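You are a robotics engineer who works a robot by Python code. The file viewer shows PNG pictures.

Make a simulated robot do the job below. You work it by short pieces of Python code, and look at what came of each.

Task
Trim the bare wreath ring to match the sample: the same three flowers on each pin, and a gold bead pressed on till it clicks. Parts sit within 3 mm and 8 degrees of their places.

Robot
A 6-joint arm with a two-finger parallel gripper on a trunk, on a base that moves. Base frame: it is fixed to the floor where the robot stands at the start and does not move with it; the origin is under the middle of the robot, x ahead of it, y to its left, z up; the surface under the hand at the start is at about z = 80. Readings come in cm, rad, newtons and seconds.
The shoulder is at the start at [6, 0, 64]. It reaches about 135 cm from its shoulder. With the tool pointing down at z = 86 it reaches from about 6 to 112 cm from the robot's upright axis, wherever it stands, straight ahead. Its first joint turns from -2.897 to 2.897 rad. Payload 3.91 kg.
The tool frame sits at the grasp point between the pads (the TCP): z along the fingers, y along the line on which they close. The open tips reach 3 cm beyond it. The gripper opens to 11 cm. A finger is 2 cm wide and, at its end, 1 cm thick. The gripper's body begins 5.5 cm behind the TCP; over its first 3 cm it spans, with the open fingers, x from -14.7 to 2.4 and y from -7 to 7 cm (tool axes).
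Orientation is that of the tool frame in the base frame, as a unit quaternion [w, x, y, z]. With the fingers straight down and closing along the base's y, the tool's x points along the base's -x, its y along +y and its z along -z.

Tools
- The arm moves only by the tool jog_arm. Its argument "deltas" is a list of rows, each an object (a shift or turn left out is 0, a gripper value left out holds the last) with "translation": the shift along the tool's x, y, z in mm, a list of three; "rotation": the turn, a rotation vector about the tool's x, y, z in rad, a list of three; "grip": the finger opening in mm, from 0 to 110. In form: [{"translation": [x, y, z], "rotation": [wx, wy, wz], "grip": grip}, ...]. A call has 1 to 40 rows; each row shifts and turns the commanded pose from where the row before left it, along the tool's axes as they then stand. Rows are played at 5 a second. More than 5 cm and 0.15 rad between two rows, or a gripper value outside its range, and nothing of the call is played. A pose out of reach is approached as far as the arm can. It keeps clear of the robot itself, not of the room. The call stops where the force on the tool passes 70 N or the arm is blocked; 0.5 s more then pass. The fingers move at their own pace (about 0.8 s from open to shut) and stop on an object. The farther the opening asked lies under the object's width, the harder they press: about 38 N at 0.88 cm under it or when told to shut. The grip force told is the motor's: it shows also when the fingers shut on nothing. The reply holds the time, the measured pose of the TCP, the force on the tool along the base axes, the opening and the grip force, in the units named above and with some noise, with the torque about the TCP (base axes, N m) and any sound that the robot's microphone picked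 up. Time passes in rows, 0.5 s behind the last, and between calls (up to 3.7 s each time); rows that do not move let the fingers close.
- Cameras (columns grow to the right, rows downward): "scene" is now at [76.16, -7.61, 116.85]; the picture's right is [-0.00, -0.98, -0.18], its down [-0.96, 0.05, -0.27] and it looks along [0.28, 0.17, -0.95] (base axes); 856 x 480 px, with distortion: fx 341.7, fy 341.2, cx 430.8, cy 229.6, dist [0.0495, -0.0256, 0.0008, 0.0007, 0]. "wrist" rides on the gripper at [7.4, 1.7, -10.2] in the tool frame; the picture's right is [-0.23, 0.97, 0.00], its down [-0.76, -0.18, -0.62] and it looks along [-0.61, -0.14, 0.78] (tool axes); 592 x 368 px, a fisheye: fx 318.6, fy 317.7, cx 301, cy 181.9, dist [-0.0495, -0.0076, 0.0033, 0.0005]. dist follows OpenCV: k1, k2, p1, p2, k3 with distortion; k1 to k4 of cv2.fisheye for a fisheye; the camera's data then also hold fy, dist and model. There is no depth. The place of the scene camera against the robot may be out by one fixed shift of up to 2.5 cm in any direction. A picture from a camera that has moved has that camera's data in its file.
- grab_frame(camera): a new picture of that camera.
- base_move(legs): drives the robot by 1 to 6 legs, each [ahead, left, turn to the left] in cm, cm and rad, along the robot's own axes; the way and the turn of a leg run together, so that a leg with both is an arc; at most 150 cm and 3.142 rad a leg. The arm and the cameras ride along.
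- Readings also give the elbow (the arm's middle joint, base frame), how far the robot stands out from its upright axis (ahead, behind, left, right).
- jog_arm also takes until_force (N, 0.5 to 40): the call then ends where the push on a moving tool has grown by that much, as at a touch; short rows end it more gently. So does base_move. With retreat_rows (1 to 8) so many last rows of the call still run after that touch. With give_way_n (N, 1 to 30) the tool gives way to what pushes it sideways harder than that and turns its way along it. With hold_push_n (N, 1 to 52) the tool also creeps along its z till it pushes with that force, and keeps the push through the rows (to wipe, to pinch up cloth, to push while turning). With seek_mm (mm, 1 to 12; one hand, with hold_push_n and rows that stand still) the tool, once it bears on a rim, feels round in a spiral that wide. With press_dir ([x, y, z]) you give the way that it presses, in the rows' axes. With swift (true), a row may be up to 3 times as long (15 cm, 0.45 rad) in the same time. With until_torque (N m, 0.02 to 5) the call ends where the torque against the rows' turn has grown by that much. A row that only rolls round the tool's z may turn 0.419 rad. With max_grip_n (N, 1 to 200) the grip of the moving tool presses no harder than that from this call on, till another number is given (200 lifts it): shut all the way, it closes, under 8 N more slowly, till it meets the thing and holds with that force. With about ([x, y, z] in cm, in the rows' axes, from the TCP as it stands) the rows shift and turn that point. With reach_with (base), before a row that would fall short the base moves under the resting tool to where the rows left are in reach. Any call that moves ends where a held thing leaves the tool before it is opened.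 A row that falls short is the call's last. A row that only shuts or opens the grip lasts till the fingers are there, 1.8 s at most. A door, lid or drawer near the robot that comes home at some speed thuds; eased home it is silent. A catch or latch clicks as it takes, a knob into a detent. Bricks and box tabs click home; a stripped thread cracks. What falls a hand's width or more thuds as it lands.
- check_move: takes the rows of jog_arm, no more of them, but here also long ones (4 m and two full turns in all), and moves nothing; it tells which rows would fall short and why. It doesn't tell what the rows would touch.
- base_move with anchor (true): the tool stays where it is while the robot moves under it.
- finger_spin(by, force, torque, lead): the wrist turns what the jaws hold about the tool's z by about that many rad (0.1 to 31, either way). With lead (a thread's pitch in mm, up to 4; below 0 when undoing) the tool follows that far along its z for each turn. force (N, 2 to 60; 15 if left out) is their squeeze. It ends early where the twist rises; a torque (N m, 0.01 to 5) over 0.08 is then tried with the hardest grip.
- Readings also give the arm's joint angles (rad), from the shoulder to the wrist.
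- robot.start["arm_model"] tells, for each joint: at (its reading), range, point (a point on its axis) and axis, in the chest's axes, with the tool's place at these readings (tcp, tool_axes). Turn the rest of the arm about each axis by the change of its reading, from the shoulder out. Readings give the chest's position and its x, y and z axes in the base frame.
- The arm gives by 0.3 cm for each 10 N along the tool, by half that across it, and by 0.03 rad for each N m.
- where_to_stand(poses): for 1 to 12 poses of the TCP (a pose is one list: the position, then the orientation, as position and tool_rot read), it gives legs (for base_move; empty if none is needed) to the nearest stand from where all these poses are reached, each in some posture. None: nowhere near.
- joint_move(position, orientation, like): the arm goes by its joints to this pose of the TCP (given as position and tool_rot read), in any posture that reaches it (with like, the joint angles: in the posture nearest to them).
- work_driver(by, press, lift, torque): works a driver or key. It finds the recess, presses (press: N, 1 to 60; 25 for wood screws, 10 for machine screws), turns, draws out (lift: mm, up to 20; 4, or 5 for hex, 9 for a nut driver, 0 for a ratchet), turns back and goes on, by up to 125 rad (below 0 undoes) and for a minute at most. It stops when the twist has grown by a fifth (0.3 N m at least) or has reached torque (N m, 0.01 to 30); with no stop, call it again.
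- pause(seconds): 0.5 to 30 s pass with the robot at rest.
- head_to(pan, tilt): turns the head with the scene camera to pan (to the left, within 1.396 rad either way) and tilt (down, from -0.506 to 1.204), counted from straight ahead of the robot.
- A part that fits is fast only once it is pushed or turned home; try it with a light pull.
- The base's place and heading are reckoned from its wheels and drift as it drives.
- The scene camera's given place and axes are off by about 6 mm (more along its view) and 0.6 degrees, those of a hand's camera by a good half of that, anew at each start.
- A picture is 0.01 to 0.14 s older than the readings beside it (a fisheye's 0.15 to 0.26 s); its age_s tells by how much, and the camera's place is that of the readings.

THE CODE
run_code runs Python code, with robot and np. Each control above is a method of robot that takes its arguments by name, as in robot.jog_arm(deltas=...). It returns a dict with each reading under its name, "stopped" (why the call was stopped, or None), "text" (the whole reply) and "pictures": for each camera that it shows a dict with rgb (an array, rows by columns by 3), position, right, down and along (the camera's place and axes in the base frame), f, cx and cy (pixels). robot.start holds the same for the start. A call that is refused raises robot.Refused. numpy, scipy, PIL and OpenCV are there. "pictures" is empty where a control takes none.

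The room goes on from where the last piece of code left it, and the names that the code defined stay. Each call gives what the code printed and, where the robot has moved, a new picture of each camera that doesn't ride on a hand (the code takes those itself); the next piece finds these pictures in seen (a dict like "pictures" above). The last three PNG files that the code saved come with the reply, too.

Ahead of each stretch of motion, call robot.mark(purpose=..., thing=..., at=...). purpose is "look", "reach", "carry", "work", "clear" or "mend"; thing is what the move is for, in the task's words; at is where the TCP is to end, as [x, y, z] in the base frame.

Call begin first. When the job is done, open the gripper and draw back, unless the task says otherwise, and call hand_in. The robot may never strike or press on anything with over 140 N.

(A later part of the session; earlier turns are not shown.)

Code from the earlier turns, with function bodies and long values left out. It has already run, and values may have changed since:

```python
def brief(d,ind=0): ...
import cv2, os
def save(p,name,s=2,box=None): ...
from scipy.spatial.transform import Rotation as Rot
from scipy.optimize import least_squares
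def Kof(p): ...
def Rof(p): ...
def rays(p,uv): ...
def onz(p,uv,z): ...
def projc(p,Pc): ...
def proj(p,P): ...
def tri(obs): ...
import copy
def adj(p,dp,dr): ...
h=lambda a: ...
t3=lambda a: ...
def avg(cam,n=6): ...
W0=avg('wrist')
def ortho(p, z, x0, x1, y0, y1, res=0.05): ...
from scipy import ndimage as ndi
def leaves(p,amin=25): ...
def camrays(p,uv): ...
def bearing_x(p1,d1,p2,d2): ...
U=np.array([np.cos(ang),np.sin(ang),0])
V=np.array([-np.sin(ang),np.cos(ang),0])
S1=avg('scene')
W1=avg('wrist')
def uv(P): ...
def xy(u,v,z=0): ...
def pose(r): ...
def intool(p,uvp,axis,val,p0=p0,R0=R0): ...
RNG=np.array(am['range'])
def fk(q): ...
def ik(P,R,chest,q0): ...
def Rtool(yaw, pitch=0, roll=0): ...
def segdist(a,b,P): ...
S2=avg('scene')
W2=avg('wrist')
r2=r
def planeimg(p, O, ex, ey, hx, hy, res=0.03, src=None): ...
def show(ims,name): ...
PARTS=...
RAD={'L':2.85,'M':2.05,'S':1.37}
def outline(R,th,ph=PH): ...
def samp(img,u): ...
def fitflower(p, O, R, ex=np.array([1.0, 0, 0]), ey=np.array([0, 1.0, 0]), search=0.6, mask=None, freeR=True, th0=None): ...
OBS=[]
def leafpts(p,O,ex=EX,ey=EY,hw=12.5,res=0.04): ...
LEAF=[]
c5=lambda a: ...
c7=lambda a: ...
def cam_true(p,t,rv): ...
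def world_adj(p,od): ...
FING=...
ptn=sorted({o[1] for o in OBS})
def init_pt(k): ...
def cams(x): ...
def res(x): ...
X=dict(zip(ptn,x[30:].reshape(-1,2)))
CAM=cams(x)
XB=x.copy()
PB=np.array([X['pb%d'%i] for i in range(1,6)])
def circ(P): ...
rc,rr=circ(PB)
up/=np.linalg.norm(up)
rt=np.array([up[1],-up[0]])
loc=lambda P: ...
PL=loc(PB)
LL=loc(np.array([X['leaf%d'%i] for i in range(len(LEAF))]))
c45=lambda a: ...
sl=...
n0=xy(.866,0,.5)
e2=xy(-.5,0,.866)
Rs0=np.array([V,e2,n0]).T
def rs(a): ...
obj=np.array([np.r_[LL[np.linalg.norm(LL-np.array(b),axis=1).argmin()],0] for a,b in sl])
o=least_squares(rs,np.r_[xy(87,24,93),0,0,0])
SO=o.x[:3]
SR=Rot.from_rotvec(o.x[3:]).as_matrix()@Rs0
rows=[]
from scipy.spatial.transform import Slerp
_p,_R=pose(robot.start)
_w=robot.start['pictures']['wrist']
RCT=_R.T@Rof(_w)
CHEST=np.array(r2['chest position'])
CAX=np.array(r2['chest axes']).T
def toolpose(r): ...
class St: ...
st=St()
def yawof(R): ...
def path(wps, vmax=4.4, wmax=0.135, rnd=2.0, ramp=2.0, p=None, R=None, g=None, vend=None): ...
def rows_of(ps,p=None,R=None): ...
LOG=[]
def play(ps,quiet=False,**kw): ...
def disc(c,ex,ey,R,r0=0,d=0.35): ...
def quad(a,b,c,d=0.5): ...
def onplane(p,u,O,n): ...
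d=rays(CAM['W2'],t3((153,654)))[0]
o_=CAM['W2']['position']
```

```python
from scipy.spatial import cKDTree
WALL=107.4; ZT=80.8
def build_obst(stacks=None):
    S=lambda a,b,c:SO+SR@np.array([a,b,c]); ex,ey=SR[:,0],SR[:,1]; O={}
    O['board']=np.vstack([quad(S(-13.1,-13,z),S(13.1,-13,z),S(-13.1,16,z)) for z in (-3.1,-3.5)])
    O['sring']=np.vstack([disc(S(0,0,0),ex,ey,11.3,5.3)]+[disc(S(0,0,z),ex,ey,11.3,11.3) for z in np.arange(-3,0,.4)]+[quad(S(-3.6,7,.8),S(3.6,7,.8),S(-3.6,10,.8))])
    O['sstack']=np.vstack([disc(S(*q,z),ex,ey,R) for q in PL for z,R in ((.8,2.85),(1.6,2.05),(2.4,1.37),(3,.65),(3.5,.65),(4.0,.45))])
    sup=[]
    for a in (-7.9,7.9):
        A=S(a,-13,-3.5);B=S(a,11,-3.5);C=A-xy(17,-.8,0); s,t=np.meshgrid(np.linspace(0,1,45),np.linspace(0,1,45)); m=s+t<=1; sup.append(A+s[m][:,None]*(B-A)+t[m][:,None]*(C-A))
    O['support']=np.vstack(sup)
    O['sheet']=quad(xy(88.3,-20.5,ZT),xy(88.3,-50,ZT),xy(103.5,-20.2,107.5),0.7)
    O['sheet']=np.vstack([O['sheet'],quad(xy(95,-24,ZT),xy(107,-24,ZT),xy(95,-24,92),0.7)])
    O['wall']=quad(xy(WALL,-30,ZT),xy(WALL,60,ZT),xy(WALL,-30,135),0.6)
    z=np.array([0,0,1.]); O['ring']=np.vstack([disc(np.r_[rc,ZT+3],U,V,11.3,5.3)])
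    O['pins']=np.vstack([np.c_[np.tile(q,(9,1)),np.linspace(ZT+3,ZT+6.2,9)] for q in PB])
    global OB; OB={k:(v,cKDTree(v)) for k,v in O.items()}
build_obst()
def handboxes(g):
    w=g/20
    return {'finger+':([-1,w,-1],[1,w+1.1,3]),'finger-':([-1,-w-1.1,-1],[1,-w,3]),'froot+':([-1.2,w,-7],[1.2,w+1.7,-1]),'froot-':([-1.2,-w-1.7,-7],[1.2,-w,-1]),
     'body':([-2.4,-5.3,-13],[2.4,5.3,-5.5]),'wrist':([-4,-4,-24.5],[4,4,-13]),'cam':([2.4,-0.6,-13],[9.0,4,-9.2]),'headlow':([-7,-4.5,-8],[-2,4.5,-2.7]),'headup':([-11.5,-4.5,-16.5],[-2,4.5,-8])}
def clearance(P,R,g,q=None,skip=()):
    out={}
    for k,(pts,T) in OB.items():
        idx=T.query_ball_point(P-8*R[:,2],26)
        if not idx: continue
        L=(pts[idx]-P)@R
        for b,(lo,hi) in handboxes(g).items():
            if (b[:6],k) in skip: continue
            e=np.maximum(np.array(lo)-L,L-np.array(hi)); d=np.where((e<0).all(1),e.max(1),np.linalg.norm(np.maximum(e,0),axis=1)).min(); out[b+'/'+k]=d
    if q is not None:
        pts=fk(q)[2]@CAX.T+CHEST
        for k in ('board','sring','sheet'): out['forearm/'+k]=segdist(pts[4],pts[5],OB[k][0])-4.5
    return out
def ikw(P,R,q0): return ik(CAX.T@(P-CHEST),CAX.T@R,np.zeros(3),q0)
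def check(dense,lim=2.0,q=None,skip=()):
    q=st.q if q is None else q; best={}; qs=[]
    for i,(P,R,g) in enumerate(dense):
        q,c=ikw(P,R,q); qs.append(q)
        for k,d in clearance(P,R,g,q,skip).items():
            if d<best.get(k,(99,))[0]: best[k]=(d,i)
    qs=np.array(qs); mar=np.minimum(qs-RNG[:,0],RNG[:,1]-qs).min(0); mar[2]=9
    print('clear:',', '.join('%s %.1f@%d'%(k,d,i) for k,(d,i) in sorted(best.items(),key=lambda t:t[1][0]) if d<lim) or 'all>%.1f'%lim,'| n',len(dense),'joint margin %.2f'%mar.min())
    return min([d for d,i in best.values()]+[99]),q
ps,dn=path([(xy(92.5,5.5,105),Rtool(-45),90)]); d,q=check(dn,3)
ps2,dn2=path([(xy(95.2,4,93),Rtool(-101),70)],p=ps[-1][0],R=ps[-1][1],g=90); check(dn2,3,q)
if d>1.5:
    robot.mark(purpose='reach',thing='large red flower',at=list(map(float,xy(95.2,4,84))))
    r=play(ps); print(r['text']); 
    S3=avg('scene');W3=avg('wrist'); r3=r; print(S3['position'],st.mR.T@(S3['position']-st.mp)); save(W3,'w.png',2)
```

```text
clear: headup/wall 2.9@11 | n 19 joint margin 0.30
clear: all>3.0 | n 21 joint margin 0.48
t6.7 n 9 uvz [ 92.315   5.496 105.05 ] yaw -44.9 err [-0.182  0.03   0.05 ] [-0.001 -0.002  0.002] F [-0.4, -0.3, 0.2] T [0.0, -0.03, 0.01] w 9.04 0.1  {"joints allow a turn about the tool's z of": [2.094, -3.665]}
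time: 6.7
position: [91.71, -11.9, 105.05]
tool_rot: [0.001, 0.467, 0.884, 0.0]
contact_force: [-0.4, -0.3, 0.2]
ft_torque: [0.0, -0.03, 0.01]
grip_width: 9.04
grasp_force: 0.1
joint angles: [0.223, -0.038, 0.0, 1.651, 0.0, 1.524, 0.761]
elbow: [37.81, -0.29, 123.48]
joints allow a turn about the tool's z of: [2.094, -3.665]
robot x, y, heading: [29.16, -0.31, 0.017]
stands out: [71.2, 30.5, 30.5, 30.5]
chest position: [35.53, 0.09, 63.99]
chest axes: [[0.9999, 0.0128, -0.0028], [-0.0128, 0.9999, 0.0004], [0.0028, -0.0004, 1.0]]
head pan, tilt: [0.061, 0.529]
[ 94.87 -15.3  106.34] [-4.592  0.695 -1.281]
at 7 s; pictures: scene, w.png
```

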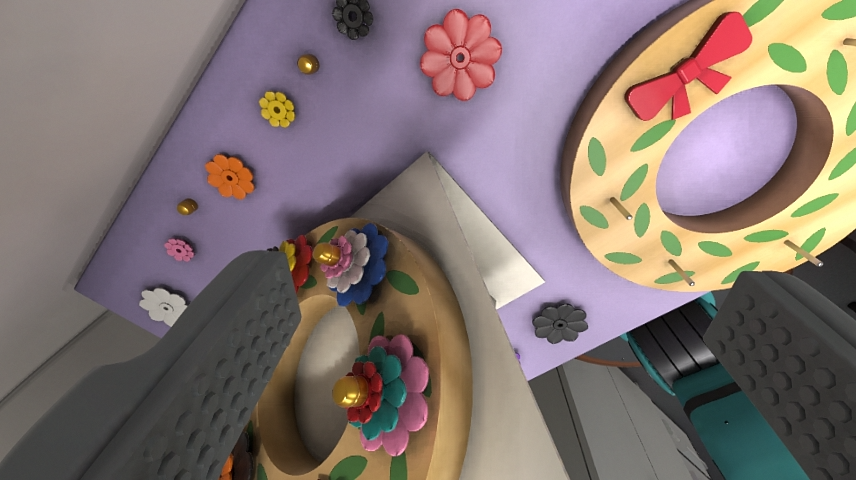

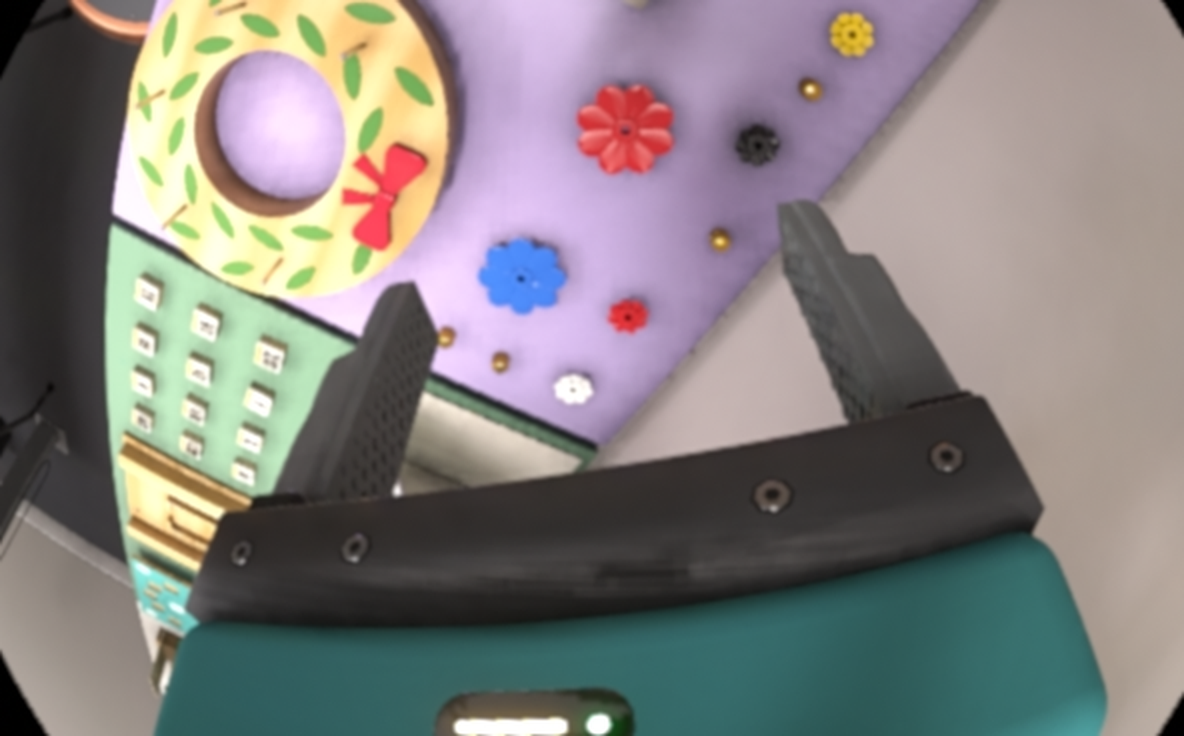

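```python
print(r3['pictures'].keys())
for rr_,Wp,Sp in ((robot.start,W0,None),(r2,W2,S2),(r3,W3,S3)):
    p,R=pose(rr_); R2=Rof(Wp)@RCT.T
    print(R2.T@(Wp['position']-p),Rot.from_matrix(R.T@R2).as_rotvec(), '' if Sp is None else (R2.T@(Sp['position']-p),Rot.from_matrix(R2.T@Rof(Sp)).as_rotvec()*100))
print(r3['pictures']['wrist']['position'],W3['position'],r3['pictures']['wrist']['along'],W3['along'])
```

```text
dict_keys([])
[  7.35   1.7  -10.24] [-0. -0.  0.] 
[  7.563   1.788 -10.22 ] [-0.001  0.     0.001] (array([-4.506,  0.665, -1.34 ]), array([ -46.116,   36.874, -154.641]))
[  7.361   1.555 -10.246] [-0.002 -0.001  0.002] (array([-4.592,  0.708, -1.275]), array([ -46.179,   37.118, -154.794]))
Traceback (most recent call last):
  File "code22", line 5, in <module>
    print(r3['pictures']['wrist']['position'],W3['position'],r3['pictures']['wrist']['along'],W3['along'])
          ~~~~~~~~~~~~~~^^^^^^^^^
KeyError: 'wrist'
at 7 s; pictures: none, as the robot has not moved
```

```python
print(S2['sd'],W2['sd'],S3['sd'],W3['sd'])
for i in range(3):
    for c in ('scene','wrist'):
        g=robot.grab_frame(camera=c); p=g['pictures'][c]; print(c,p['position'],p['along'],p['right'],p['age_s'],[k for k in g])
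print('seen',seen['scene']['position'],seen['scene']['along'], S3['position'],W3['position'],W3['along'])
print(robot.check_move(deltas=[{'translation':[0,0,1]}]))
d1=robot.grab_frame(camera='scene')['pictures']['scene']['rgb'].astype(float);d2=robot.grab_frame(camera='scene')['pictures']['scene']['rgb'].astype(float); print(np.std(d1-d2),np.abs(d1-S3['f32']).mean())
```

```text
[0. 0. 0.] [0. 0. 0.] [0. 0. 0.] [0. 0. 0.]
scene [ 94.87 -15.3  106.34] [-0.239  0.446 -0.862] [-0.824 -0.563 -0.062] 0.082 ['stopped', 'text', 'taken', 'pictures']
wrist [ 88.82  -4.93 115.28] [ 0.227 -0.582 -0.781] [0.933 0.36  0.003] 0.235 ['stopped', 'text', 'taken', 'pictures']
scene [ 94.87 -15.3  106.34] [-0.239  0.446 -0.862] [-0.824 -0.563 -0.062] 0.082 ['stopped', 'text', 'taken', 'pictures']
wrist [ 88.82  -4.93 115.28] [ 0.227 -0.582 -0.781] [0.933 0.36  0.003] 0.235 ['stopped', 'text', 'taken', 'pictures']
scene [ 94.87 -15.3  106.34] [-0.239  0.446 -0.862] [-0.824 -0.563 -0.062] 0.082 ['stopped', 'text', 'taken', 'pictures']
wrist [ 88.82  -4.93 115.28] [ 0.227 -0.582 -0.781] [0.933 0.36  0.003] 0.235 ['stopped', 'text', 'taken', 'pictures']
seen [ 94.87 -15.3  106.34] [-0.239  0.446 -0.862] [ 94.87 -15.3  106.34] [ 88.82  -4.93 115.28] [ 0.227 -0.582 -0.781]
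{'stopped': None, 'text': 'every row is in reach', 'every row is in reach': '', 'pictures': {}}
1.2080720938596319 0.7330883882176407
at 7 s; pictures: scene
```

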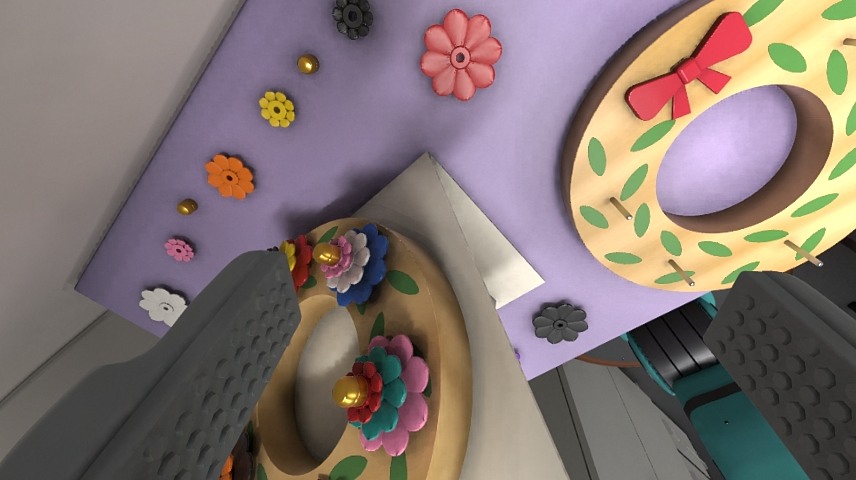

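```python
from scipy.sparse import lil_matrix
INT={'S':{k:S2[k] for k in ('f','fy','cx','cy','dist','model')},'W':{k:W2[k] for k in ('f','fy','cx','cy','dist','model')}}
NOM={'W':(np.array([7.39,1.69,-10.24]),RCT),'S':(np.array([-4.56,0.69,-1.33]),Rot.from_rotvec([-.4615,.370,-1.547]).as_matrix())}
def readpose(r,Wp,Sp=None):
    p,R=pose(r); Rs=[R,Rof(Wp)@NOM['W'][1].T]+([Rof(Sp)@NOM['S'][1].T] if Sp is not None else [])
    R=Rot.from_matrix(np.array(Rs)).mean().as_matrix()
    ps=[p,np.array(Wp['position'])-R@NOM['W'][0]]+([np.array(Sp['position'])-R@NOM['S'][0]] if Sp is not None else [])
    return np.mean(ps,0),R
CAL={'W':(NOM['W'][0]+NOM['W'][1]@XB[0:3],NOM['W'][1]@Rot.from_rotvec(XB[3:6]).as_matrix()),'S':(NOM['S'][0]+NOM['S'][1]@XB[6:9],NOM['S'][1]@Rot.from_rotvec(XB[9:12]).as_matrix())}
def mkcam(c,p,R,img=None,cal=None):
    t,Rc=(cal or CAL)[c]; q=dict(INT[c]); q['position']=p+R@t; q['right'],q['down'],q['along']=(R@Rc).T
    if img is not None: q['f32']=img['f32']; q['rgb']=img['rgb']
    return q
VIEWS={}
def addview(name,r,Wp,Sp,pre=False):
    p,R=readpose(r,Wp,Sp); VIEWS[name]=dict(p0=p,R0=R,p=p.copy(),R=R.copy(),W=Wp,S=Sp,pre=pre,obs=[],g=r['grip_width']); return VIEWS[name]
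def vcam(v,c): return mkcam(c,v['p'],v['R'],v[c])
rS1={'position':[61.93,-9.57,114.52],'tool_rot':[-0.001,0,1,0],'grip_width':11.}
v1=addview('v1',rS1,W1,S1,True); v2=addview('v2',r2,W2,S2); v3=addview('v3',r3,W3,S3)
PT={k:X[k].copy() for k in ptn if k[:2]!='pt'}; ZZ={'f':XB[24],'r':XB[25],'t':XB[26]}; FG=np.array([.93,.015,3.0])
OD=XB[18:24].copy()
def P3(k,PT_=None,ZZ_=None):
    PT_=PT_ or PT; ZZ_=ZZ_ or ZZ
    return np.r_[PT_['pb'+k[2]],ZZ_['t']] if k[:2]=='pt' else np.r_[PT_[k],ZZ_['f'] if k in PARTS else ZZ_['r']]
v1['p']=np.array([60,0,100.])+Rot.from_rotvec(OD[3:]).apply(v1['p0']-[60,0,100.])+OD[:3]; v1['R']=Rot.from_rotvec(OD[3:]).as_matrix()@v1['R0']
def handmask(c,g):
    # pixels hidden by the hand
    cam=mkcam(c,np.zeros(3),np.eye(3)); H,Wd=(480,856) if c=='S' else (368,592); m=np.zeros((H,Wd),np.uint8); w=g/2
    for s in (1,-1):
        for (z0,z1,t) in ((1,3.05,1.1),(-0.5,1,1.5),(-2.2 if c=='S' else -5.5,-.5,1.9)):
            pts=np.array([[x,s*(w+y),z] for x in np.linspace(-1.08,1.08,4) for y in (-0.03,t/2,t) for z in np.linspace(z0,z1,5)])
            u=proj(cam,pts); u=np.clip(u,-3000,3000); cv2.fillConvexPoly(m,cv2.convexHull(u.astype(np.int32)),1)
    if c=='W': cv2.fillPoly(m,[np.array([[80,368],[92,300],[106,252],[180,248],[480,196],[515,188],[530,265],[560,350],[560,368]])],1)
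    return cv2.dilate(m,np.ones((5,5),np.uint8))
def visible(cam,hm,P,marg=3):
    u=proj(cam,P); H,Wd=hm.shape; L=(np.atleast_2d(P)-cam['position'])@Rof(cam)
    ok=(u[:,0]>marg)&(u[:,1]>marg)&(u[:,0]<Wd-marg)&(u[:,1]<H-marg)&(L[:,2]>0.35*np.linalg.norm(L,axis=1))
    ui=np.clip(u.round().astype(int),0,[Wd-1,H-1]); return ok&(hm[ui[:,1],ui[:,0]]==0)
def autoobs(v,fl={'S':[],'W':[]},leaf=True,tol=0.9,search=0.6):
    for c in 'SW':
        if v[c] is None: continue
        cam=vcam(v,c); hm=handmask(c,v['g']); n=0
        if leaf:
            for P in leafpts(cam,np.r_[rc,ZZ['r']]):
                ks=[k for k in PT if k[:4]=='leaf']; d=[np.linalg.norm(PT[k]-P[:2]) for k in ks]
                if min(d)<tol:
                    dist=np.linalg.norm(P-cam['position']); v['obs'].append((c,ks[int(np.argmin(d))],proj(cam,P)[0],np.hypot(0.12 if c=='S' else 0.25,0.008*cam['f']/dist))); n+=1
        for k in fl.get(c,[]):
            cc,th,R,s=fitflower(cam,P3(k),RAD[k[-1]],search=search,mask=lambda P,u:visible(cam,hm,P)); dist=np.linalg.norm(cc-cam['position'])
            print(' ',c,k,cc-P3(k),round(th,1),round(R,2)); v['obs'].append((c,k,proj(cam,cc)[0],np.hypot(0.25 if c=='S' else 0.4,0.015*cam['f']/dist)))
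        print(c,'leaves',n)
for pn,k,u,s in OBS:
    if pn in('S1','S2','W2'): VIEWS['v1' if pn=='S1' else 'v2']['obs'].append((pn[0],k,u,s))
for pn,k,u,s in OBS:
    if pn=='W0': v1['obs'].append(('W',k,u+(proj(W1,P3(k)-OD[:3])[0]-proj(W0,P3(k)-OD[:3])[0])*0,s))
v1['W']=W0
S0obs=[o for o in OBS if o[0]=='S0']; S0c=CAM['S0']
FOBS=[(pn[0],sx,sy,11.0,u,1.0 if pn[0]=='W' else 3) for pn,(sx,sy),u in FING]
autoobs(v3,{'S':['redL','yellowS','orangeM','pinkS','grayL'],'W':['redL','blueL','redS','whiteS','blackS','yellowS']})
def BA(free_int=False,verbose=True):
    global CAL,S0c,FG,OD
    vs=list(VIEWS.values()); ks=sorted(PT); nv=len(vs); C0_=dict(CAL); S00=dict(S0c); base=[(v['p'].copy(),v['R'].copy()) for v in vs]
    def unpack(x):
        cal={c:(C0_[c][0]+x[6*i:6*i+3],Rot.from_rotvec(x[6*i+3:6*i+6]).as_matrix()@C0_[c][1]) for i,c in enumerate('WS')}
        s0=adj(S00,x[12:15],x[15:18]); zz=dict(zip('frt',x[18:21])); fg=x[21:24]; od=x[24:30]
        poses=[(b[0]+x[30+6*i:33+6*i],Rot.from_rotvec(x[33+6*i:36+6*i]).as_matrix()@b[1]) for i,b in enumerate(base)]
        pt=dict(zip(ks,x[30+6*nv:].reshape(-1,2))); return cal,s0,zz,fg,od,poses,pt
    def res(x,parts=False):
        cal,s0,zz,fg,od,poses,pt=unpack(x); out=[]; lab=[]
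        for name,v,(p,R) in zip(VIEWS,vs,poses):
            for c in 'SW':
                ob=[o for o in v['obs'] if o[0]==c]
                if ob: out.append(((proj(mkcam(c,p,R,cal=cal),np.array([P3(o[1],pt,zz) for o in ob]))-np.array([o[2] for o in ob]))/np.array([o[3] for o in ob])[:,None]).ravel()); lab.append(name+c)
            p0,R0=v['p0'],v['R0']
            if v['pre']: Ro=Rot.from_rotvec(od[3:]).as_matrix(); p0=np.array([60,0,100.])+Ro@(p0-[60,0,100.])+od[:3]; R0=Ro@R0
            out.append(np.r_[(p-p0)/0.05,Rot.from_matrix(R@R0.T).as_rotvec()/0.0012]); lab.append(name+'pose')
        out.append(((proj(s0,np.array([P3(o[1],pt,zz) for o in S0obs]))-np.array([o[2] for o in S0obs]))/np.array([o[3] for o in S0obs])[:,None]).ravel()); lab.append('S0')
        out.append(np.concatenate([(proj(mkcam(c,np.zeros(3),np.eye(3),cal=cal),[sx*fg[0],sy*(g/2+fg[1]),fg[2]])[0]-u)/s for c,sx,sy,g,u,s in FOBS])); lab.append('fing')
        out.append(np.r_[(cal['W'][0]-NOM['W'][0])/0.3,Rot.from_matrix(cal['W'][1]@NOM['W'][1].T).as_rotvec()/0.008,od/[1,1,.05,.001,.001,.01],(fg-[.95,0,3])/[.1,.05,.05]]); lab.append('prior')
        out.append((x[30+6*nv:]-x0[30+6*nv:])*1e-2); lab.append('reg')
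        return dict(zip(lab,out)) if parts else np.concatenate(out)
    x0=np.r_[np.zeros(18),[ZZ[k] for k in 'frt'],FG,OD,np.zeros(6*nv),np.array([PT[k] for k in ks]).ravel()]
    o=least_squares(res,x0,x_scale='jac',max_nfev=15); o=least_squares(res,o.x,loss='soft_l1',x_scale='jac',max_nfev=12)
    CAL,S0c,zz,FG,OD,poses,pt=unpack(o.x); ZZ.update(zz); PT.update(pt)
    for v,(p,R) in zip(vs,poses): v['p'],v['R']=p,R
    if verbose:
        print('rms',{k:round(float(np.sqrt(np.mean(e**2))),2) for k,e in res(o.x,True).items()})
        sd=np.sqrt(np.diag(np.linalg.inv(o.jac.T@o.jac))); print('W',CAL['W'][0],'S',CAL['S'][0],ZZ,FG,OD,'sd z',sd[18:21])
        for n,v in VIEWS.items(): print(n,v['p']-v['p0'],Rot.from_matrix(v['R']@v['R0'].T).as_rotvec()*1000)
import time; t=time.time(); BA(); print(time.time()-t)
for k in PT:
    if k[:4]!='leaf': print(k,uv(P3(k)))
```

```text
S redL [-0.249 -0.688  0.   ] 0.3 2.65
  S yellowS [-0.6 -0.6  0. ] 0.0 1.37
  S orangeM [-0.6 -0.6  0. ] 0.0 2.05
  S pinkS [-0.231 -0.885  0.   ] 7.9 1.34
  S grayL [-0.6 -0.6  0. ] 0.0 2.85
S leaves 12
  W redL [-0.116 -0.277  0.   ] 0.7 2.74
  W blueL [-0.118 -0.209  0.   ] 18.5 2.73
  W redS [-0.134 -0.228  0.   ] 33.9 1.3
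  W whiteS [-0.153 -0.241  0.   ] 6.4 1.37
  W blackS [-0.058 -0.346  0.   ] 27.2 1.34
  W yellowS [-0.078 -0.339  0.   ] 8.5 1.34
W leaves 16
rms {'v1S': 0.74, 'v1W': 1.57, 'v1pose': 2.11, 'v2S': 0.56, 'v2W': 1.69, 'v2pose': 0.86, 'v3S': 2.74, 'v3W': 2.79, 'v3pose': 0.87, 'S0': 1.12, 'fing': 3.23, 'prior': 0.88, 'reg': 0.01}
W [  7.649   1.614 -10.899] S [-5.022  0.919 -2.529] {'f': np.float64(80.19832380898748), 'r': np.float64(82.41993907368511), 't': np.float64(85.42837474455898)} [ 0.915 -0.016  3.008] [-0.189 -0.046  0.002 -0.001 -0.001  0.003] sd z [0.22  0.204 0.188]
v1 [-0.185 -0.033  0.011] [-1.423 -7.569  2.647]
v2 [ 0.025 -0.079  0.006] [0.009 1.169 1.036]
v3 [-0.025  0.08  -0.007] [ 1.14  -0.353 -1.041]
11.906351566314697
blackS [101.797   7.342  80.198]
blueL [94.547 -8.163 80.198]
grayL [68.394 13.211 80.198]
orangeM [101.562  24.526  80.198]
pb1 [79.453  1.834 82.42 ]
pb2 [71.151  1.368 82.42 ]
pb3 [67.147 -5.909 82.42 ]
pb4 [ 71.211 -13.158  82.42 ]
pb5 [ 79.508 -13.544  82.42 ]
pinkL [77.877 45.348 80.198]
pinkS [101.503  35.535  80.198]
purpleM [67.702 21.509 80.198]
redL [94.835  3.708 80.198]
redS [102.094  -7.074  80.198]
tealM [67.994 41.878 80.198]
whiteL [98.887 44.357 80.198]
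whiteS [102.203 -14.57   80.198]
yellowM [66.893 32.617 80.198]
yellowS [101.869  16.452  80.198]
at 7 s; pictures: none, as the robot has not moved
```

```python
_RAYS={}
def allrays(c):
    if c not in _RAYS:
        H,Wd=(480,856) if c=='S' else (368,592); uu,vv=np.meshgrid(np.arange(Wd),np.arange(H)); _RAYS[c]=camrays(INT[c],np.c_[uu.ravel(),vv.ravel()]).reshape(H,Wd,3)
    return _RAYS[c]
def handmask(c,g,dil=5):
    o,Rc=CAL[c]; d=allrays(c)[::2,::2]@Rc.T; w=g/2; m=np.zeros(d.shape[:2],bool)
    for s in (1,-1):
        for (z0,z1,t,hx) in ((1,3.05,1.05,1.0),(-0.5,1,1.6,1.03),(-6,-.5,1.9,1.08)):
            lo=np.array([-hx,min(s*(w-.02),s*(w+t)),z0]);hi=np.array([hx,max(s*(w-.02),s*(w+t)),z1])
            t0=(lo-o)/d;t1=(hi-o)/d; m|=np.maximum(np.minimum(t0,t1).max(2),0)<np.maximum(t0,t1).min(2)
    m=np.kron(m,np.ones((2,2))).astype(np.uint8)
    if c=='W': cv2.fillPoly(m,[np.array([[80,368],[92,300],[106,252],[180,248],[480,196],[515,188],[530,265],[560,350],[560,368]])],1)
    return cv2.dilate(m,np.ones((dil,dil),np.uint8))
v3['obs']=[]
autoobs(v3,{'S':['redL','yellowS','orangeM','pinkS','grayL'],'W':['redL','blueL','redS','whiteS','blackS','yellowS']},search=0.9)
BA()
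for k in PT:
    if k[:4]!='leaf': print(k,uv(P3(k)))
show([S3['f32']*(1-.5*handmask('S',9.04)[...,None]),W3['f32']*(1-.5*handmask('W',9.04)[...,None])],'a.png')
```

```text
S redL [-0.005 -0.074  0.   ] 0.5 2.87
  S yellowS [ 0.243 -0.116  0.   ] 8.2 1.39
  S orangeM [ 0.328 -0.133  0.   ] 1.7 2.09
  S pinkS [ 0.037 -0.11   0.   ] 7.7 1.39
  S grayL [0.098 0.036 0.   ] 29.6 2.88
S leaves 12
  W redL [0.198 0.172 0.   ] 0.8 2.88
  W blueL [0.191 0.121 0.   ] 18.4 2.84
  W redS [0.206 0.147 0.   ] 33.8 1.36
  W whiteS [0.212 0.122 0.   ] 6.6 1.42
  W blackS [0.304 0.144 0.   ] 27.2 1.41
  W yellowS [0.581 0.277 0.   ] 8.3 1.41
W leaves 17
rms {'v1S': 0.82, 'v1W': 1.61, 'v1pose': 1.59, 'v2S': 0.55, 'v2W': 1.28, 'v2pose': 0.92, 'v3S': 0.65, 'v3W': 2.38, 'v3pose': 0.85, 'S0': 0.66, 'fing': 3.45, 'prior': 0.86, 'reg': 0.0}
W [  7.599   1.622 -10.855] S [-4.968  0.947 -2.481] {'f': np.float64(80.08120213064802), 'r': np.float64(82.4269192679219), 't': np.float64(85.43066702264518)} [ 0.906 -0.03   3.007] [-0.117 -0.082 -0.    -0.001 -0.001  0.004] sd z [0.22  0.207 0.19 ]
v1 [-0.102 -0.066  0.009] [-1.739 -5.905  3.758]
v2 [ 0.043 -0.081  0.015] [0.191 1.431 0.481]
v3 [-0.042  0.083 -0.015] [ 0.873 -0.347 -0.479]
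blackS [101.843   7.329  80.081]
blueL [94.568 -8.199 80.081]
grayL [68.444 13.202 80.081]
orangeM [101.823  24.532  80.081]
pb1 [79.466  1.821 82.427]
pb2 [71.182  1.347 82.427]
pb3 [67.183 -5.926 82.427]
pb4 [ 71.254 -13.161  82.427]
pb5 [ 79.535 -13.537  82.427]
pinkL [77.879 45.294 80.081]
pinkS [101.442  35.516  80.081]
purpleM [67.709 21.484 80.081]
redL [94.81   3.677 80.081]
redS [102.136  -7.105  80.081]
tealM [67.988 41.857 80.081]
whiteL [98.896 44.335 80.081]
whiteS [102.239 -14.612  80.081]
yellowM [66.891 32.602 80.081]
yellowS [102.076  16.461  80.081]
at 7 s; pictures: a.png
```

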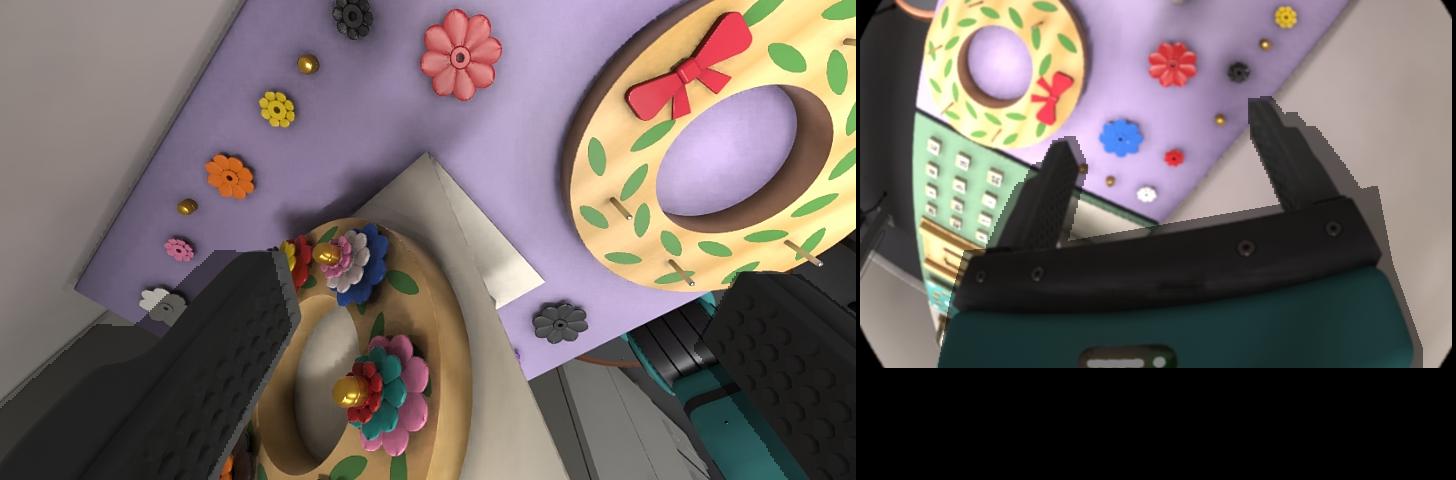

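```python
INT0=copy.deepcopy(INT); DI=np.zeros(10)
def setint(d):
    for i,c in enumerate('WS'):
        a=d[5*i:5*i+5]; I0=INT0[c]; dist=np.array(I0['dist'],float); dist[0]+=a[4]
        INT[c]=dict(I0,f=I0['f']*(1+a[0]),fy=I0['fy']*(1+a[0]+a[1]),cx=I0['cx']+a[2],cy=I0['cy']+a[3],dist=dist)
def BA(verbose=True,isig=[.01,.002,3,3,.01]):
    global CAL,S0c,FG,OD,DI
    vs=list(VIEWS.values()); ks=sorted(PT); nv=len(vs); C0_=dict(CAL); S00=dict(S0c); base=[(v['p'].copy(),v['R'].copy()) for v in vs]; N=40
    def unpack(x):
        setint(x[30:40])
        cal={c:(C0_[c][0]+x[6*i:6*i+3],Rot.from_rotvec(x[6*i+3:6*i+6]).as_matrix()@C0_[c][1]) for i,c in enumerate('WS')}
        s0=dict(adj(S00,x[12:15],x[15:18]),**INT['S']); zz=dict(zip('frt',x[18:21])); fg=x[21:24]; od=x[24:30]
        Rr=Rot.from_rotvec(x[N:N+6*nv].reshape(-1,6)[:,3:]).as_matrix()
        poses=[(b[0]+x[N+6*i:N+3+6*i],Rr[i]@b[1]) for i,b in enumerate(base)]
        pt=dict(zip(ks,x[N+6*nv:].reshape(-1,2))); return cal,s0,zz,fg,od,poses,pt
    def res(x,parts=False):
        cal,s0,zz,fg,od,poses,pt=unpack(x); out=[]; lab=[]
        for name,v,(p,R) in zip(VIEWS,vs,poses):
            for c in 'SW':
                ob=[o for o in v['obs'] if o[0]==c]
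                if ob: out.append(((projc(INT[c],((np.array([P3(o[1],pt,zz) for o in ob])-p)@R-cal[c][0])@cal[c][1])-np.array([o[2] for o in ob]))/np.array([o[3] for o in ob])[:,None]).ravel()); lab.append(name+c)
            p0,R0=v['p0'],v['R0']
            if v['pre']: Ro=Rot.from_rotvec(od[3:]).as_matrix(); p0=np.array([60,0,100.])+Ro@(p0-[60,0,100.])+od[:3]; R0=Ro@R0
            M=R@R0.T; out.append(np.r_[(p-p0)/0.05,np.array([M[2,1]-M[1,2],M[0,2]-M[2,0],M[1,0]-M[0,1]])/2/0.0012]); lab.append(name+'pose')
        out.append(((proj(s0,np.array([P3(o[1],pt,zz) for o in S0obs]))-np.array([o[2] for o in S0obs]))/np.array([o[3] for o in S0obs])[:,None]).ravel()); lab.append('S0')
        out.append(np.concatenate([(projc(INT[c],(np.array([sx*fg[0],sy*(g/2+fg[1]),fg[2]])-cal[c][0])@cal[c][1])[0]-u)/s for c,sx,sy,g,u,s in FOBS])); lab.append('fing')
        out.append(np.r_[(cal['W'][0]-NOM['W'][0])/0.3,Rot.from_matrix(cal['W'][1]@NOM['W'][1].T).as_rotvec()/0.008,od/[1,1,.05,.001,.001,.01],(fg-[.95,0,3])/[.1,.05,.05],x[30:40]/np.r_[isig,isig]]); lab.append('prior')
        out.append((x[N+6*nv:]-x0[N+6*nv:])*1e-2); lab.append('reg')
        return dict(zip(lab,out)) if parts else np.concatenate(out)
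    x0=np.r_[np.zeros(18),[ZZ[k] for k in 'frt'],FG,OD,DI,np.zeros(6*nv),np.array([PT[k] for k in ks]).ravel()]
    x=x0.copy(); r=res(x)
    for it in range(4):
        J=np.array([(res(x+1e-5*e)-r)/1e-5 for e in np.eye(len(x))]).T
        dx=np.zeros(len(x))
        for _ in range(8):
            w=1/(1+(r+J@dx)**2/4) if (it or _) else np.ones(len(r)); H=J.T@(J*w[:,None]); dx=-np.linalg.solve(H,J.T@(w*r))
        x=x+dx; r=res(x)
        if np.abs(J@dx).max()<0.3: break
    parts=res(x,True); CAL,S0c,zz,FG,OD,poses,pt=unpack(x); ZZ.update({k:float(a) for k,a in zz.items()}); PT.update(pt); DI=x[30:40].copy(); _RAYS.clear()
    for v,(p,R) in zip(vs,poses): v['p'],v['R']=p,R
    if verbose:
        print('rms',{k:round(float(np.sqrt(np.mean(e**2))),2) for k,e in parts.items()})
        sd=np.sqrt(np.diag(np.linalg.inv(H))); print('W',CAL['W'][0],sd[:3],'S',CAL['S'][0],sd[6:9],'\n',ZZ,FG,OD,'sd z',sd[18:21],'\nint',DI,sd[30:40])
        for n,v in VIEWS.items(): print(n,v['p']-v['p0'],Rot.from_matrix(v['R']@v['R0'].T).as_rotvec()*1000)
    return parts
t=time.time(); parts=BA(); print(time.time()-t); print(parts['fing'].reshape(-1,2))
for k in PT:
    if k[:4]!='leaf': print(k,uv(P3(k)))
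```

```text
rms {'v1S': 1.08, 'v1W': 1.52, 'v1pose': 0.3, 'v2S': 0.51, 'v2W': 0.55, 'v2pose': 0.94, 'v3S': 0.57, 'v3W': 1.72, 'v3pose': 1.46, 'S0': 0.56, 'fing': 6.34, 'prior': 0.86, 'reg': 0.0}
W [  7.381   1.7   -10.32 ] [0.08  0.053 0.117] S [-4.736  1.23  -2.231] [0.058 0.048 0.079] 
 {'f': 80.13030635997936, 'r': 82.46157310329767, 't': 85.44877226365935} [0.893 0.011 3.002] [ 0.104 -0.051  0.015 -0.001 -0.     0.006] sd z [0.182 0.169 0.156] 
int [-0.015 -0.005  2.495 -0.821  0.008 -0.013 -0.    -1.219 -2.55   0.001] [0.003 0.001 1.447 1.118 0.002 0.003 0.001 0.59  0.561 0.001]
v1 [ 0.155 -0.032  0.035] [-1.205 -0.779  5.903]
v2 [ 0.073 -0.077 -0.006] [ 0.645 -0.755  0.353]
v3 [-0.075  0.078 -0.009] [ 3.331  0.588 -0.349]
2.4254701137542725
[[-0.182  0.557]
 [ 0.393 -1.266]
 [ 1.257 -0.227]
 [ 0.479 -0.033]
 [-0.194 -0.883]
 [-0.123  0.324]
 [19.152 -0.362]
 [16.447  1.23 ]]
blackS [101.911   7.496  80.13 ]
blueL [94.658 -8.003 80.13 ]
grayL [68.474 13.444 80.13 ]
orangeM [101.952  24.778  80.13 ]
pb1 [79.551  2.055 82.462]
pb2 [71.281  1.599 82.462]
pb3 [67.29  -5.662 82.462]
pb4 [ 71.372 -12.88   82.462]
pb5 [ 79.635 -13.268  82.462]
pinkL [77.981 45.732 80.13 ]
pinkS [101.579  35.826  80.13 ]
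purpleM [67.727 21.751 80.13 ]
redL [94.918  3.885 80.13 ]
redS [102.205  -6.943  80.13 ]
tealM [67.973 42.22  80.13 ]
whiteL [99.031 44.726 80.13 ]
whiteS [102.338 -14.438  80.13 ]
yellowM [66.888 32.918 80.13 ]
yellowS [102.195  16.67   80.13 ]
at 7 s; pictures: none, as the robot has not moved
```

```python
def crop(p,c,hw,s,gain=1.0,gamma=1.0):
    x0,y0=int(c[0])-hw,int(c[1])-hw; im=np.pad(p['f32'],((200,200),(200,200),(0,0)))[y0+200:y0+200+2*hw,x0+200:x0+200+2*hw]
    im=cv2.resize(im,None,fx=s,fy=s,interpolation=cv2.INTER_CUBIC); im=np.clip(255*(np.clip(im,0,255)/255)**gamma*gain,0,255).astype(np.uint8).copy()
    for k in range((x0//10+1)*10,x0+2*hw,10):
        X_=int((k-x0+.5)*s); cv2.line(im,(X_,0),(X_,8),(255,255,0),1)
        if k%20==0: cv2.putText(im,str(k),(X_-12,20),0,.38,(255,255,0),1)
    for k in range((y0//10+1)*10,y0+2*hw,10):
        Y_=int((k-y0+.5)*s); cv2.line(im,(0,Y_),(8,Y_),(255,255,0),1)
        if k%20==0: cv2.putText(im,str(k),(10,Y_+4),0,.38,(255,255,0),1)
    return im
show(np.vstack([np.hstack([crop(S2,(230,290),54,4,1,.6),crop(S2,(750,315),54,4,1,.6),crop(S3,(280,285),54,4,1,.6),crop(S3,(730,305),54,4,1,.6)]),
 np.hstack([crop(W2,(412,115),27,8,1,.7),crop(W2,(193,158),27,8,1,.7),crop(W3,(394,118),27,8,1,.7),crop(W3,(208,155),27,8,1,.7)])]),'a.png')
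```

```text
at 7 s; pictures: a.png
```

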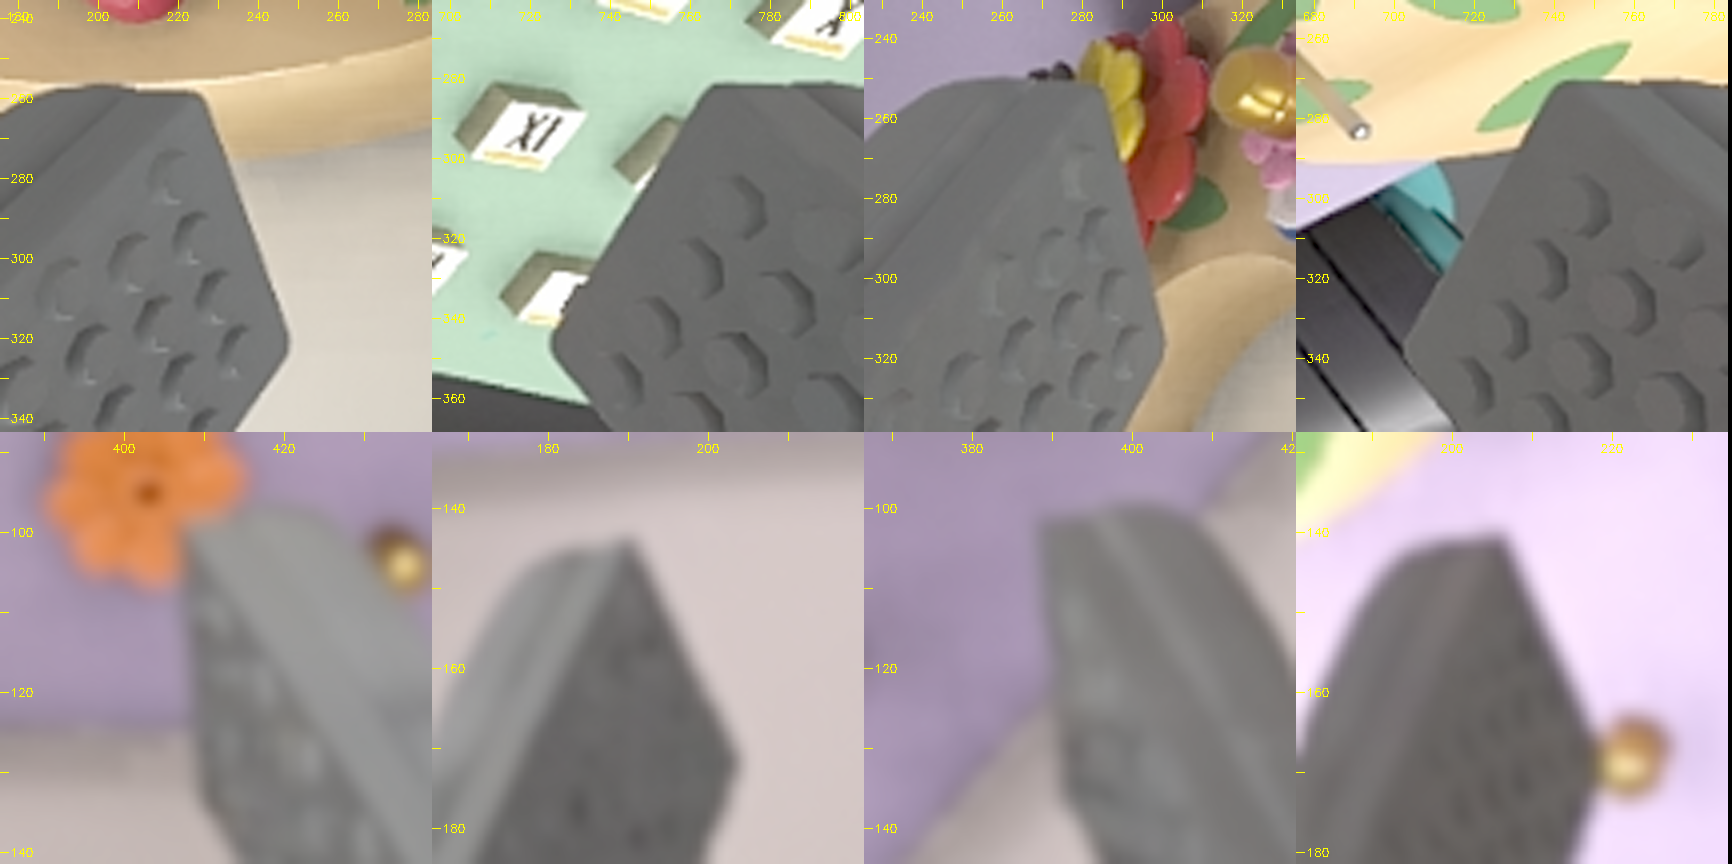

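```python
SH=np.zeros(3)
def mkcam(c,p,R,img=None,cal=None):
    t,Rc=(cal or CAL)[c]; q=dict(INT[c]); q['position']=p+R@t+(SH if c=='S' else 0); q['right'],q['down'],q['along']=(R@Rc).T
    if img is not None: q['f32']=img['f32']; q['rgb']=img['rgb']
    return q
FOBS=[]
def addfing(vn,c,pts,s):
    order=[(-1,1),(1,1),(-1,-1),(1,-1)] if c=='S' else [(1,1),(-1,1),(1,-1),(-1,-1)]
    for (sx,sy),u in zip(order,pts):
        if u is not None: FOBS.append((vn,c,sx,sy,np.array(u),s))
addfing('v2','S',[(226,258.3),(248.5,322),(765.5,281),(724.5,346.5)],1.5);addfing('v3','S',[(285,251),(301.3,316),(741,270.7),(702,338.5)],1.5)
addfing('v2','W',[(407,99.5),(409.5,132.5),(190.5,143.5),(204,171.7)],.7);addfing('v3','W',[(387.5,101.3),(391,134.5),(206.5,140),(219.5,169)],.7)
def BA(verbose=True,isig=[.005,.001,2,2,.005],psig=0.06,rsig=0.0015):
    global CAL,S0c,FG,OD,DI,SH
    vs=list(VIEWS.values()); ks=sorted(PT); nv=len(vs); C0_=dict(CAL); S00=dict(S0c); base=[(v['p'].copy(),v['R'].copy()) for v in vs]; N=43; vi={n:i for i,n in enumerate(VIEWS)}
    def unpack(x):
        setint(x[30:40])
        cal={c:(C0_[c][0]+x[6*i:6*i+3],Rot.from_rotvec(x[6*i+3:6*i+6]).as_matrix()@C0_[c][1]) for i,c in enumerate('WS')}
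        s0=dict(adj(S00,x[12:15],x[15:18]),**INT['S']); zz=dict(zip('frt',x[18:21])); fg=x[21:24]; od=x[24:30]
        Rr=Rot.from_rotvec(x[N:N+6*nv].reshape(-1,6)[:,3:]).as_matrix()
        poses=[(b[0]+x[N+6*i:N+3+6*i],Rr[i]@b[1]) for i,b in enumerate(base)]
        pt=dict(zip(ks,x[N+6*nv:].reshape(-1,2))); return cal,s0,zz,fg,od,poses,pt
    def res(x,parts=False):
        cal,s0,zz,fg,od,poses,pt=unpack(x); out=[]; lab=[]; sh={'S':x[40:43],'W':np.zeros(3)}
        for name,v,(p,R) in zip(VIEWS,vs,poses):
            for c in 'SW':
                ob=[o for o in v['obs'] if o[0]==c]
                if ob: out.append(((projc(INT[c],((np.array([P3(o[1],pt,zz) for o in ob])-p-sh[c])@R-cal[c][0])@cal[c][1])-np.array([o[2] for o in ob]))/np.array([o[3] for o in ob])[:,None]).ravel()); lab.append(name+c)
            p0,R0=v['p0'],v['R0']
            if v['pre']: Ro=Rot.from_rotvec(od[3:]).as_matrix(); p0=np.array([60,0,100.])+Ro@(p0-[60,0,100.])+od[:3]; R0=Ro@R0
            M=R@R0.T; out.append(np.r_[(p-p0)/psig,np.array([M[2,1]-M[1,2],M[0,2]-M[2,0],M[1,0]-M[0,1]])/2/rsig]); lab.append(name+'pose')
        out.append(((proj(s0,np.array([P3(o[1],pt,zz) for o in S0obs]))-np.array([o[2] for o in S0obs]))/np.array([o[3] for o in S0obs])[:,None]).ravel()); lab.append('S0')
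        out.append(np.concatenate([(projc(INT[c],(np.array([sx*fg[0],sy*(VIEWS[vn]['g']/2+fg[1]),fg[2]])-cal[c][0]-sh[c]@poses[vi[vn]][1])@cal[c][1])[0]-u)/s for vn,c,sx,sy,u,s in FOBS])); lab.append('fing')
        out.append(np.r_[(cal['W'][0]-NOM['W'][0])/0.3,Rot.from_matrix(cal['W'][1]@NOM['W'][1].T).as_rotvec()/0.008,od/[1,1,.05,.001,.001,.01],(fg-[.95,0,3])/[.1,.05,.05],x[30:40]/np.r_[isig,isig],x[40:43]/1.5,(cal['S'][0]-NOM['S'][0])/0.6]); lab.append('prior')
        out.append((x[N+6*nv:]-x0[N+6*nv:])*1e-2); lab.append('reg')
        return dict(zip(lab,out)) if parts else np.concatenate(out)
    x0=np.r_[np.zeros(18),[ZZ[k] for k in 'frt'],FG,OD,DI,SH,np.zeros(6*nv),np.array([PT[k] for k in ks]).ravel()]
    x=x0.copy(); r=res(x)
    for it in range(4):
        J=np.array([(res(x+1e-5*e)-r)/1e-5 for e in np.eye(len(x))]).T
        dx=np.zeros(len(x))
        for _ in range(8):
            w=1/np.sqrt(1+(r+J@dx)**2/2) if (it or _) else np.ones(len(r)); H=J.T@(J*w[:,None]); dx=-np.linalg.solve(H,J.T@(w*r))
        x=x+dx; r=res(x)
        if np.abs(J@dx).max()<0.3: break
    parts=res(x,True); CAL,S0c,zz,FG,OD,poses,pt=unpack(x); ZZ.update({k:float(a) for k,a in zz.items()}); PT.update(pt); DI=x[30:40].copy(); SH=x[40:43].copy(); _RAYS.clear()
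    for v,(p,R) in zip(vs,poses): v['p'],v['R']=p,R
    if verbose:
        print('rms',{k:round(float(np.sqrt(np.mean(e**2))),2) for k,e in parts.items()})
        sd=np.sqrt(np.diag(np.linalg.inv(H))); print('W',CAL['W'][0],sd[:3],'S',CAL['S'][0],sd[6:9],'SH',SH,'\n',ZZ,FG,OD,'sd z',sd[18:21],'\nint',DI,sd[30:40])
        for n,v in VIEWS.items(): print(n,v['p']-v['p0'],Rot.from_matrix(v['R']@v['R0'].T).as_rotvec()*1000)
    return parts
parts=BA(); print(parts['fing'].reshape(-1,2).T)
for n in ('v1','v3'): print([(o[1],e.round(1)) for o,e in zip([o for o in VIEWS[n]['obs'] if o[0]=='W'],parts[n+'W'].reshape(-1,2)) if np.abs(e).max()>1.8])
for k in PT:
    if k[:4]!='leaf': print(k,uv(P3(k)))
```

```text
rms {'v1S': 0.62, 'v1W': 0.66, 'v1pose': 0.34, 'v2S': 0.45, 'v2W': 1.01, 'v2pose': 0.58, 'v3S': 0.38, 'v3W': 0.68, 'v3pose': 0.53, 'S0': 0.52, 'fing': 0.48, 'prior': 0.44, 'reg': 0.0}
W [  7.658   1.898 -10.387] [0.07  0.034 0.107] S [-4.809  0.76  -1.558] [0.041 0.03  0.571] SH [0.481 0.039 1.257] 
 {'f': 80.93894956122578, 'r': 83.17608339965312, 't': 86.14306703788084} [0.941 0.038 3.005] [ 0.443 -0.013  0.03  -0.    -0.     0.002] sd z [0.196 0.181 0.166] 
int [-0.003 -0.001  0.513 -1.292 -0.003 -0.002  0.    -0.52   0.194 -0.001] [0.003 0.001 1.089 0.956 0.002 0.002 0.001 0.554 0.556 0.001]
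v1 [ 0.464 -0.008  0.076] [ 0.216 -0.607  2.37 ]
v2 [-0.02  -0.066 -0.044] [ 0.241  0.152 -0.512]
v3 [ 0.018  0.066 -0.001] [-0.222  0.794  0.418]
[[-0.526 -0.264  0.588  0.188  0.513  0.451 -0.367 -0.403  0.174 -0.408 -0.311 -0.146  0.371 -0.016  0.266  0.397]
 [-0.022 -0.255  0.063  0.119  0.311  0.509 -0.333 -0.458 -0.656 -0.495  0.491  0.244  1.094  1.112 -0.56  -0.791]]
[('leaf4', array([ 2.2, -1.3]))]
[('leaf4', array([-0.7, -3.5]))]
blackS [101.985   7.292  80.939]
blueL [94.853 -7.969 80.939]
grayL [69.164 13.148 80.939]
orangeM [102.047  24.212  80.939]
pb1 [79.997  1.921 83.176]
pb2 [71.827  1.478 83.176]
pb3 [67.875 -5.693 83.176]
pb4 [ 71.868 -12.835  83.176]
pb5 [ 80.03  -13.219  83.176]
pinkL [78.566 44.691 80.939]
pinkS [101.696  35.006  80.939]
purpleM [68.46  21.285 80.939]
redL [95.125  3.735 80.939]
redS [102.274  -6.924  80.939]
tealM [68.78  41.303 80.939]
whiteL [99.201 43.663 80.939]
whiteS [102.396 -14.319  80.939]
yellowM [67.681 32.217 80.939]
yellowS [102.278  16.278  80.939]
at 7 s; pictures: none, as the robot has not moved
```

```python
def upd_ring():
    global PB,rc,up,rt,PL,LL,RANG
    PB=np.array([PT['pb%d'%i] for i in range(1,6)]); rc,rr=circ(PB); up=(PB[0]+PB[4]+PB[1]+PB[3])/4-PB[2]; rt=PB[4]+PB[3]-PB[0]-PB[1]; rt/=np.linalg.norm(rt); up=np.array([-rt[1],rt[0]])
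    PL=loc(PB); LL=loc(np.array([PT['leaf%d'%i] for i in range(len(LEAF))])); RANG=np.degrees(np.arctan2(up[1],up[0]))
def upd_sample():
    global SO,SR
    ob=[]
    for vn in [n for n in VIEWS if n!='v1']:
        cam=vcam(VIEWS[vn],'S')
        if (cam['position']-SO)@SR[:,2]<3: continue
        for P in leafpts(cam,SO,SR[:,0],SR[:,1]):
            l=((P-SO)@SR)[:2]; d=np.linalg.norm(LL-l,axis=1)
            if d.min()<1: ob.append((cam,np.r_[LL[d.argmin()],0],proj(cam,P)[0]))
    f=lambda a:np.concatenate([proj(c,SO+a[:3]+Rot.from_rotvec(a[3:]).as_matrix()@SR@l)[0]-u for c,l,u in ob])
    o=least_squares(f,np.zeros(6),loss='soft_l1'); SO=SO+o.x[:3]; SR=Rot.from_rotvec(o.x[3:]).as_matrix()@SR; print('sample',len(ob),uv(SO),uv(SR[:,2]),np.std(o.fun))
upd_ring(); SO=SO+[0,0,-.6]; upd_sample(); upd_sample(); ZT=ZZ['f']-0.78
print('far edge',uv(onz(vcam(v2,'W'),t3([(443,403),(1000,378),(1552,388)]),ZT)),uv(onz(vcam(v3,'S'),[(76,288),(245,2)],ZT)))
build_obst()
def snap(name=None,n=3):
    Sp=avg('scene',n);Wp=avg('wrist',n); name=name or 'v%d'%(len(VIEWS)+1); v=addview(name,st.r,Wp,Sp); st.v=v; return v
R=Rtool(-101.1); P=np.r_[PT['redL'],89]
ps,dn=path([(P+[0,0,4],R,72),(P,R,68)]); d,q=check(dn,3)
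if d>1.5:
    r=play(ps); v4=snap(); autoobs(v4,{'S':['redL'],'W':['redL','blueL']}); save(v4['W'],'w.png',2)
```

```text
sample 7 [88.881 23.749 93.322] [ 0.864 -0.042  0.502] 0.23557155644959998
sample 7 [88.881 23.746 93.323] [ 0.864 -0.041  0.502] 0.25310476412868993
far edge [[107.751 -18.947  80.159]
 [108.019  13.41   80.159]
 [107.566  50.332  80.159]] [[107.632  49.882  80.159]
 [107.827  12.112  80.159]]
clear: all>3.0 | n 25 joint margin 0.48
t9.5 n 10 uvz [95.1    3.655 89.1  ] yaw -101.0 err [-0.04  -0.074  0.1  ] [0.002 0.001 0.002] F [0.2, -0.2, -0.7] T [0.03, 0.03, 0.0] w 6.8 0.0  {"joints allow a turn about the tool's z of": [1.222, -4.712]}
  S redL [ 0.082 -0.164  0.   ] 0.9 2.8
S leaves 0
  W redL [ 0.165 -0.071  0.   ] 0.6 2.78
  W blueL [0.143 0.036 0.   ] 17.7 2.79
W leaves 5
at 10 s; pictures: scene, w.png
```

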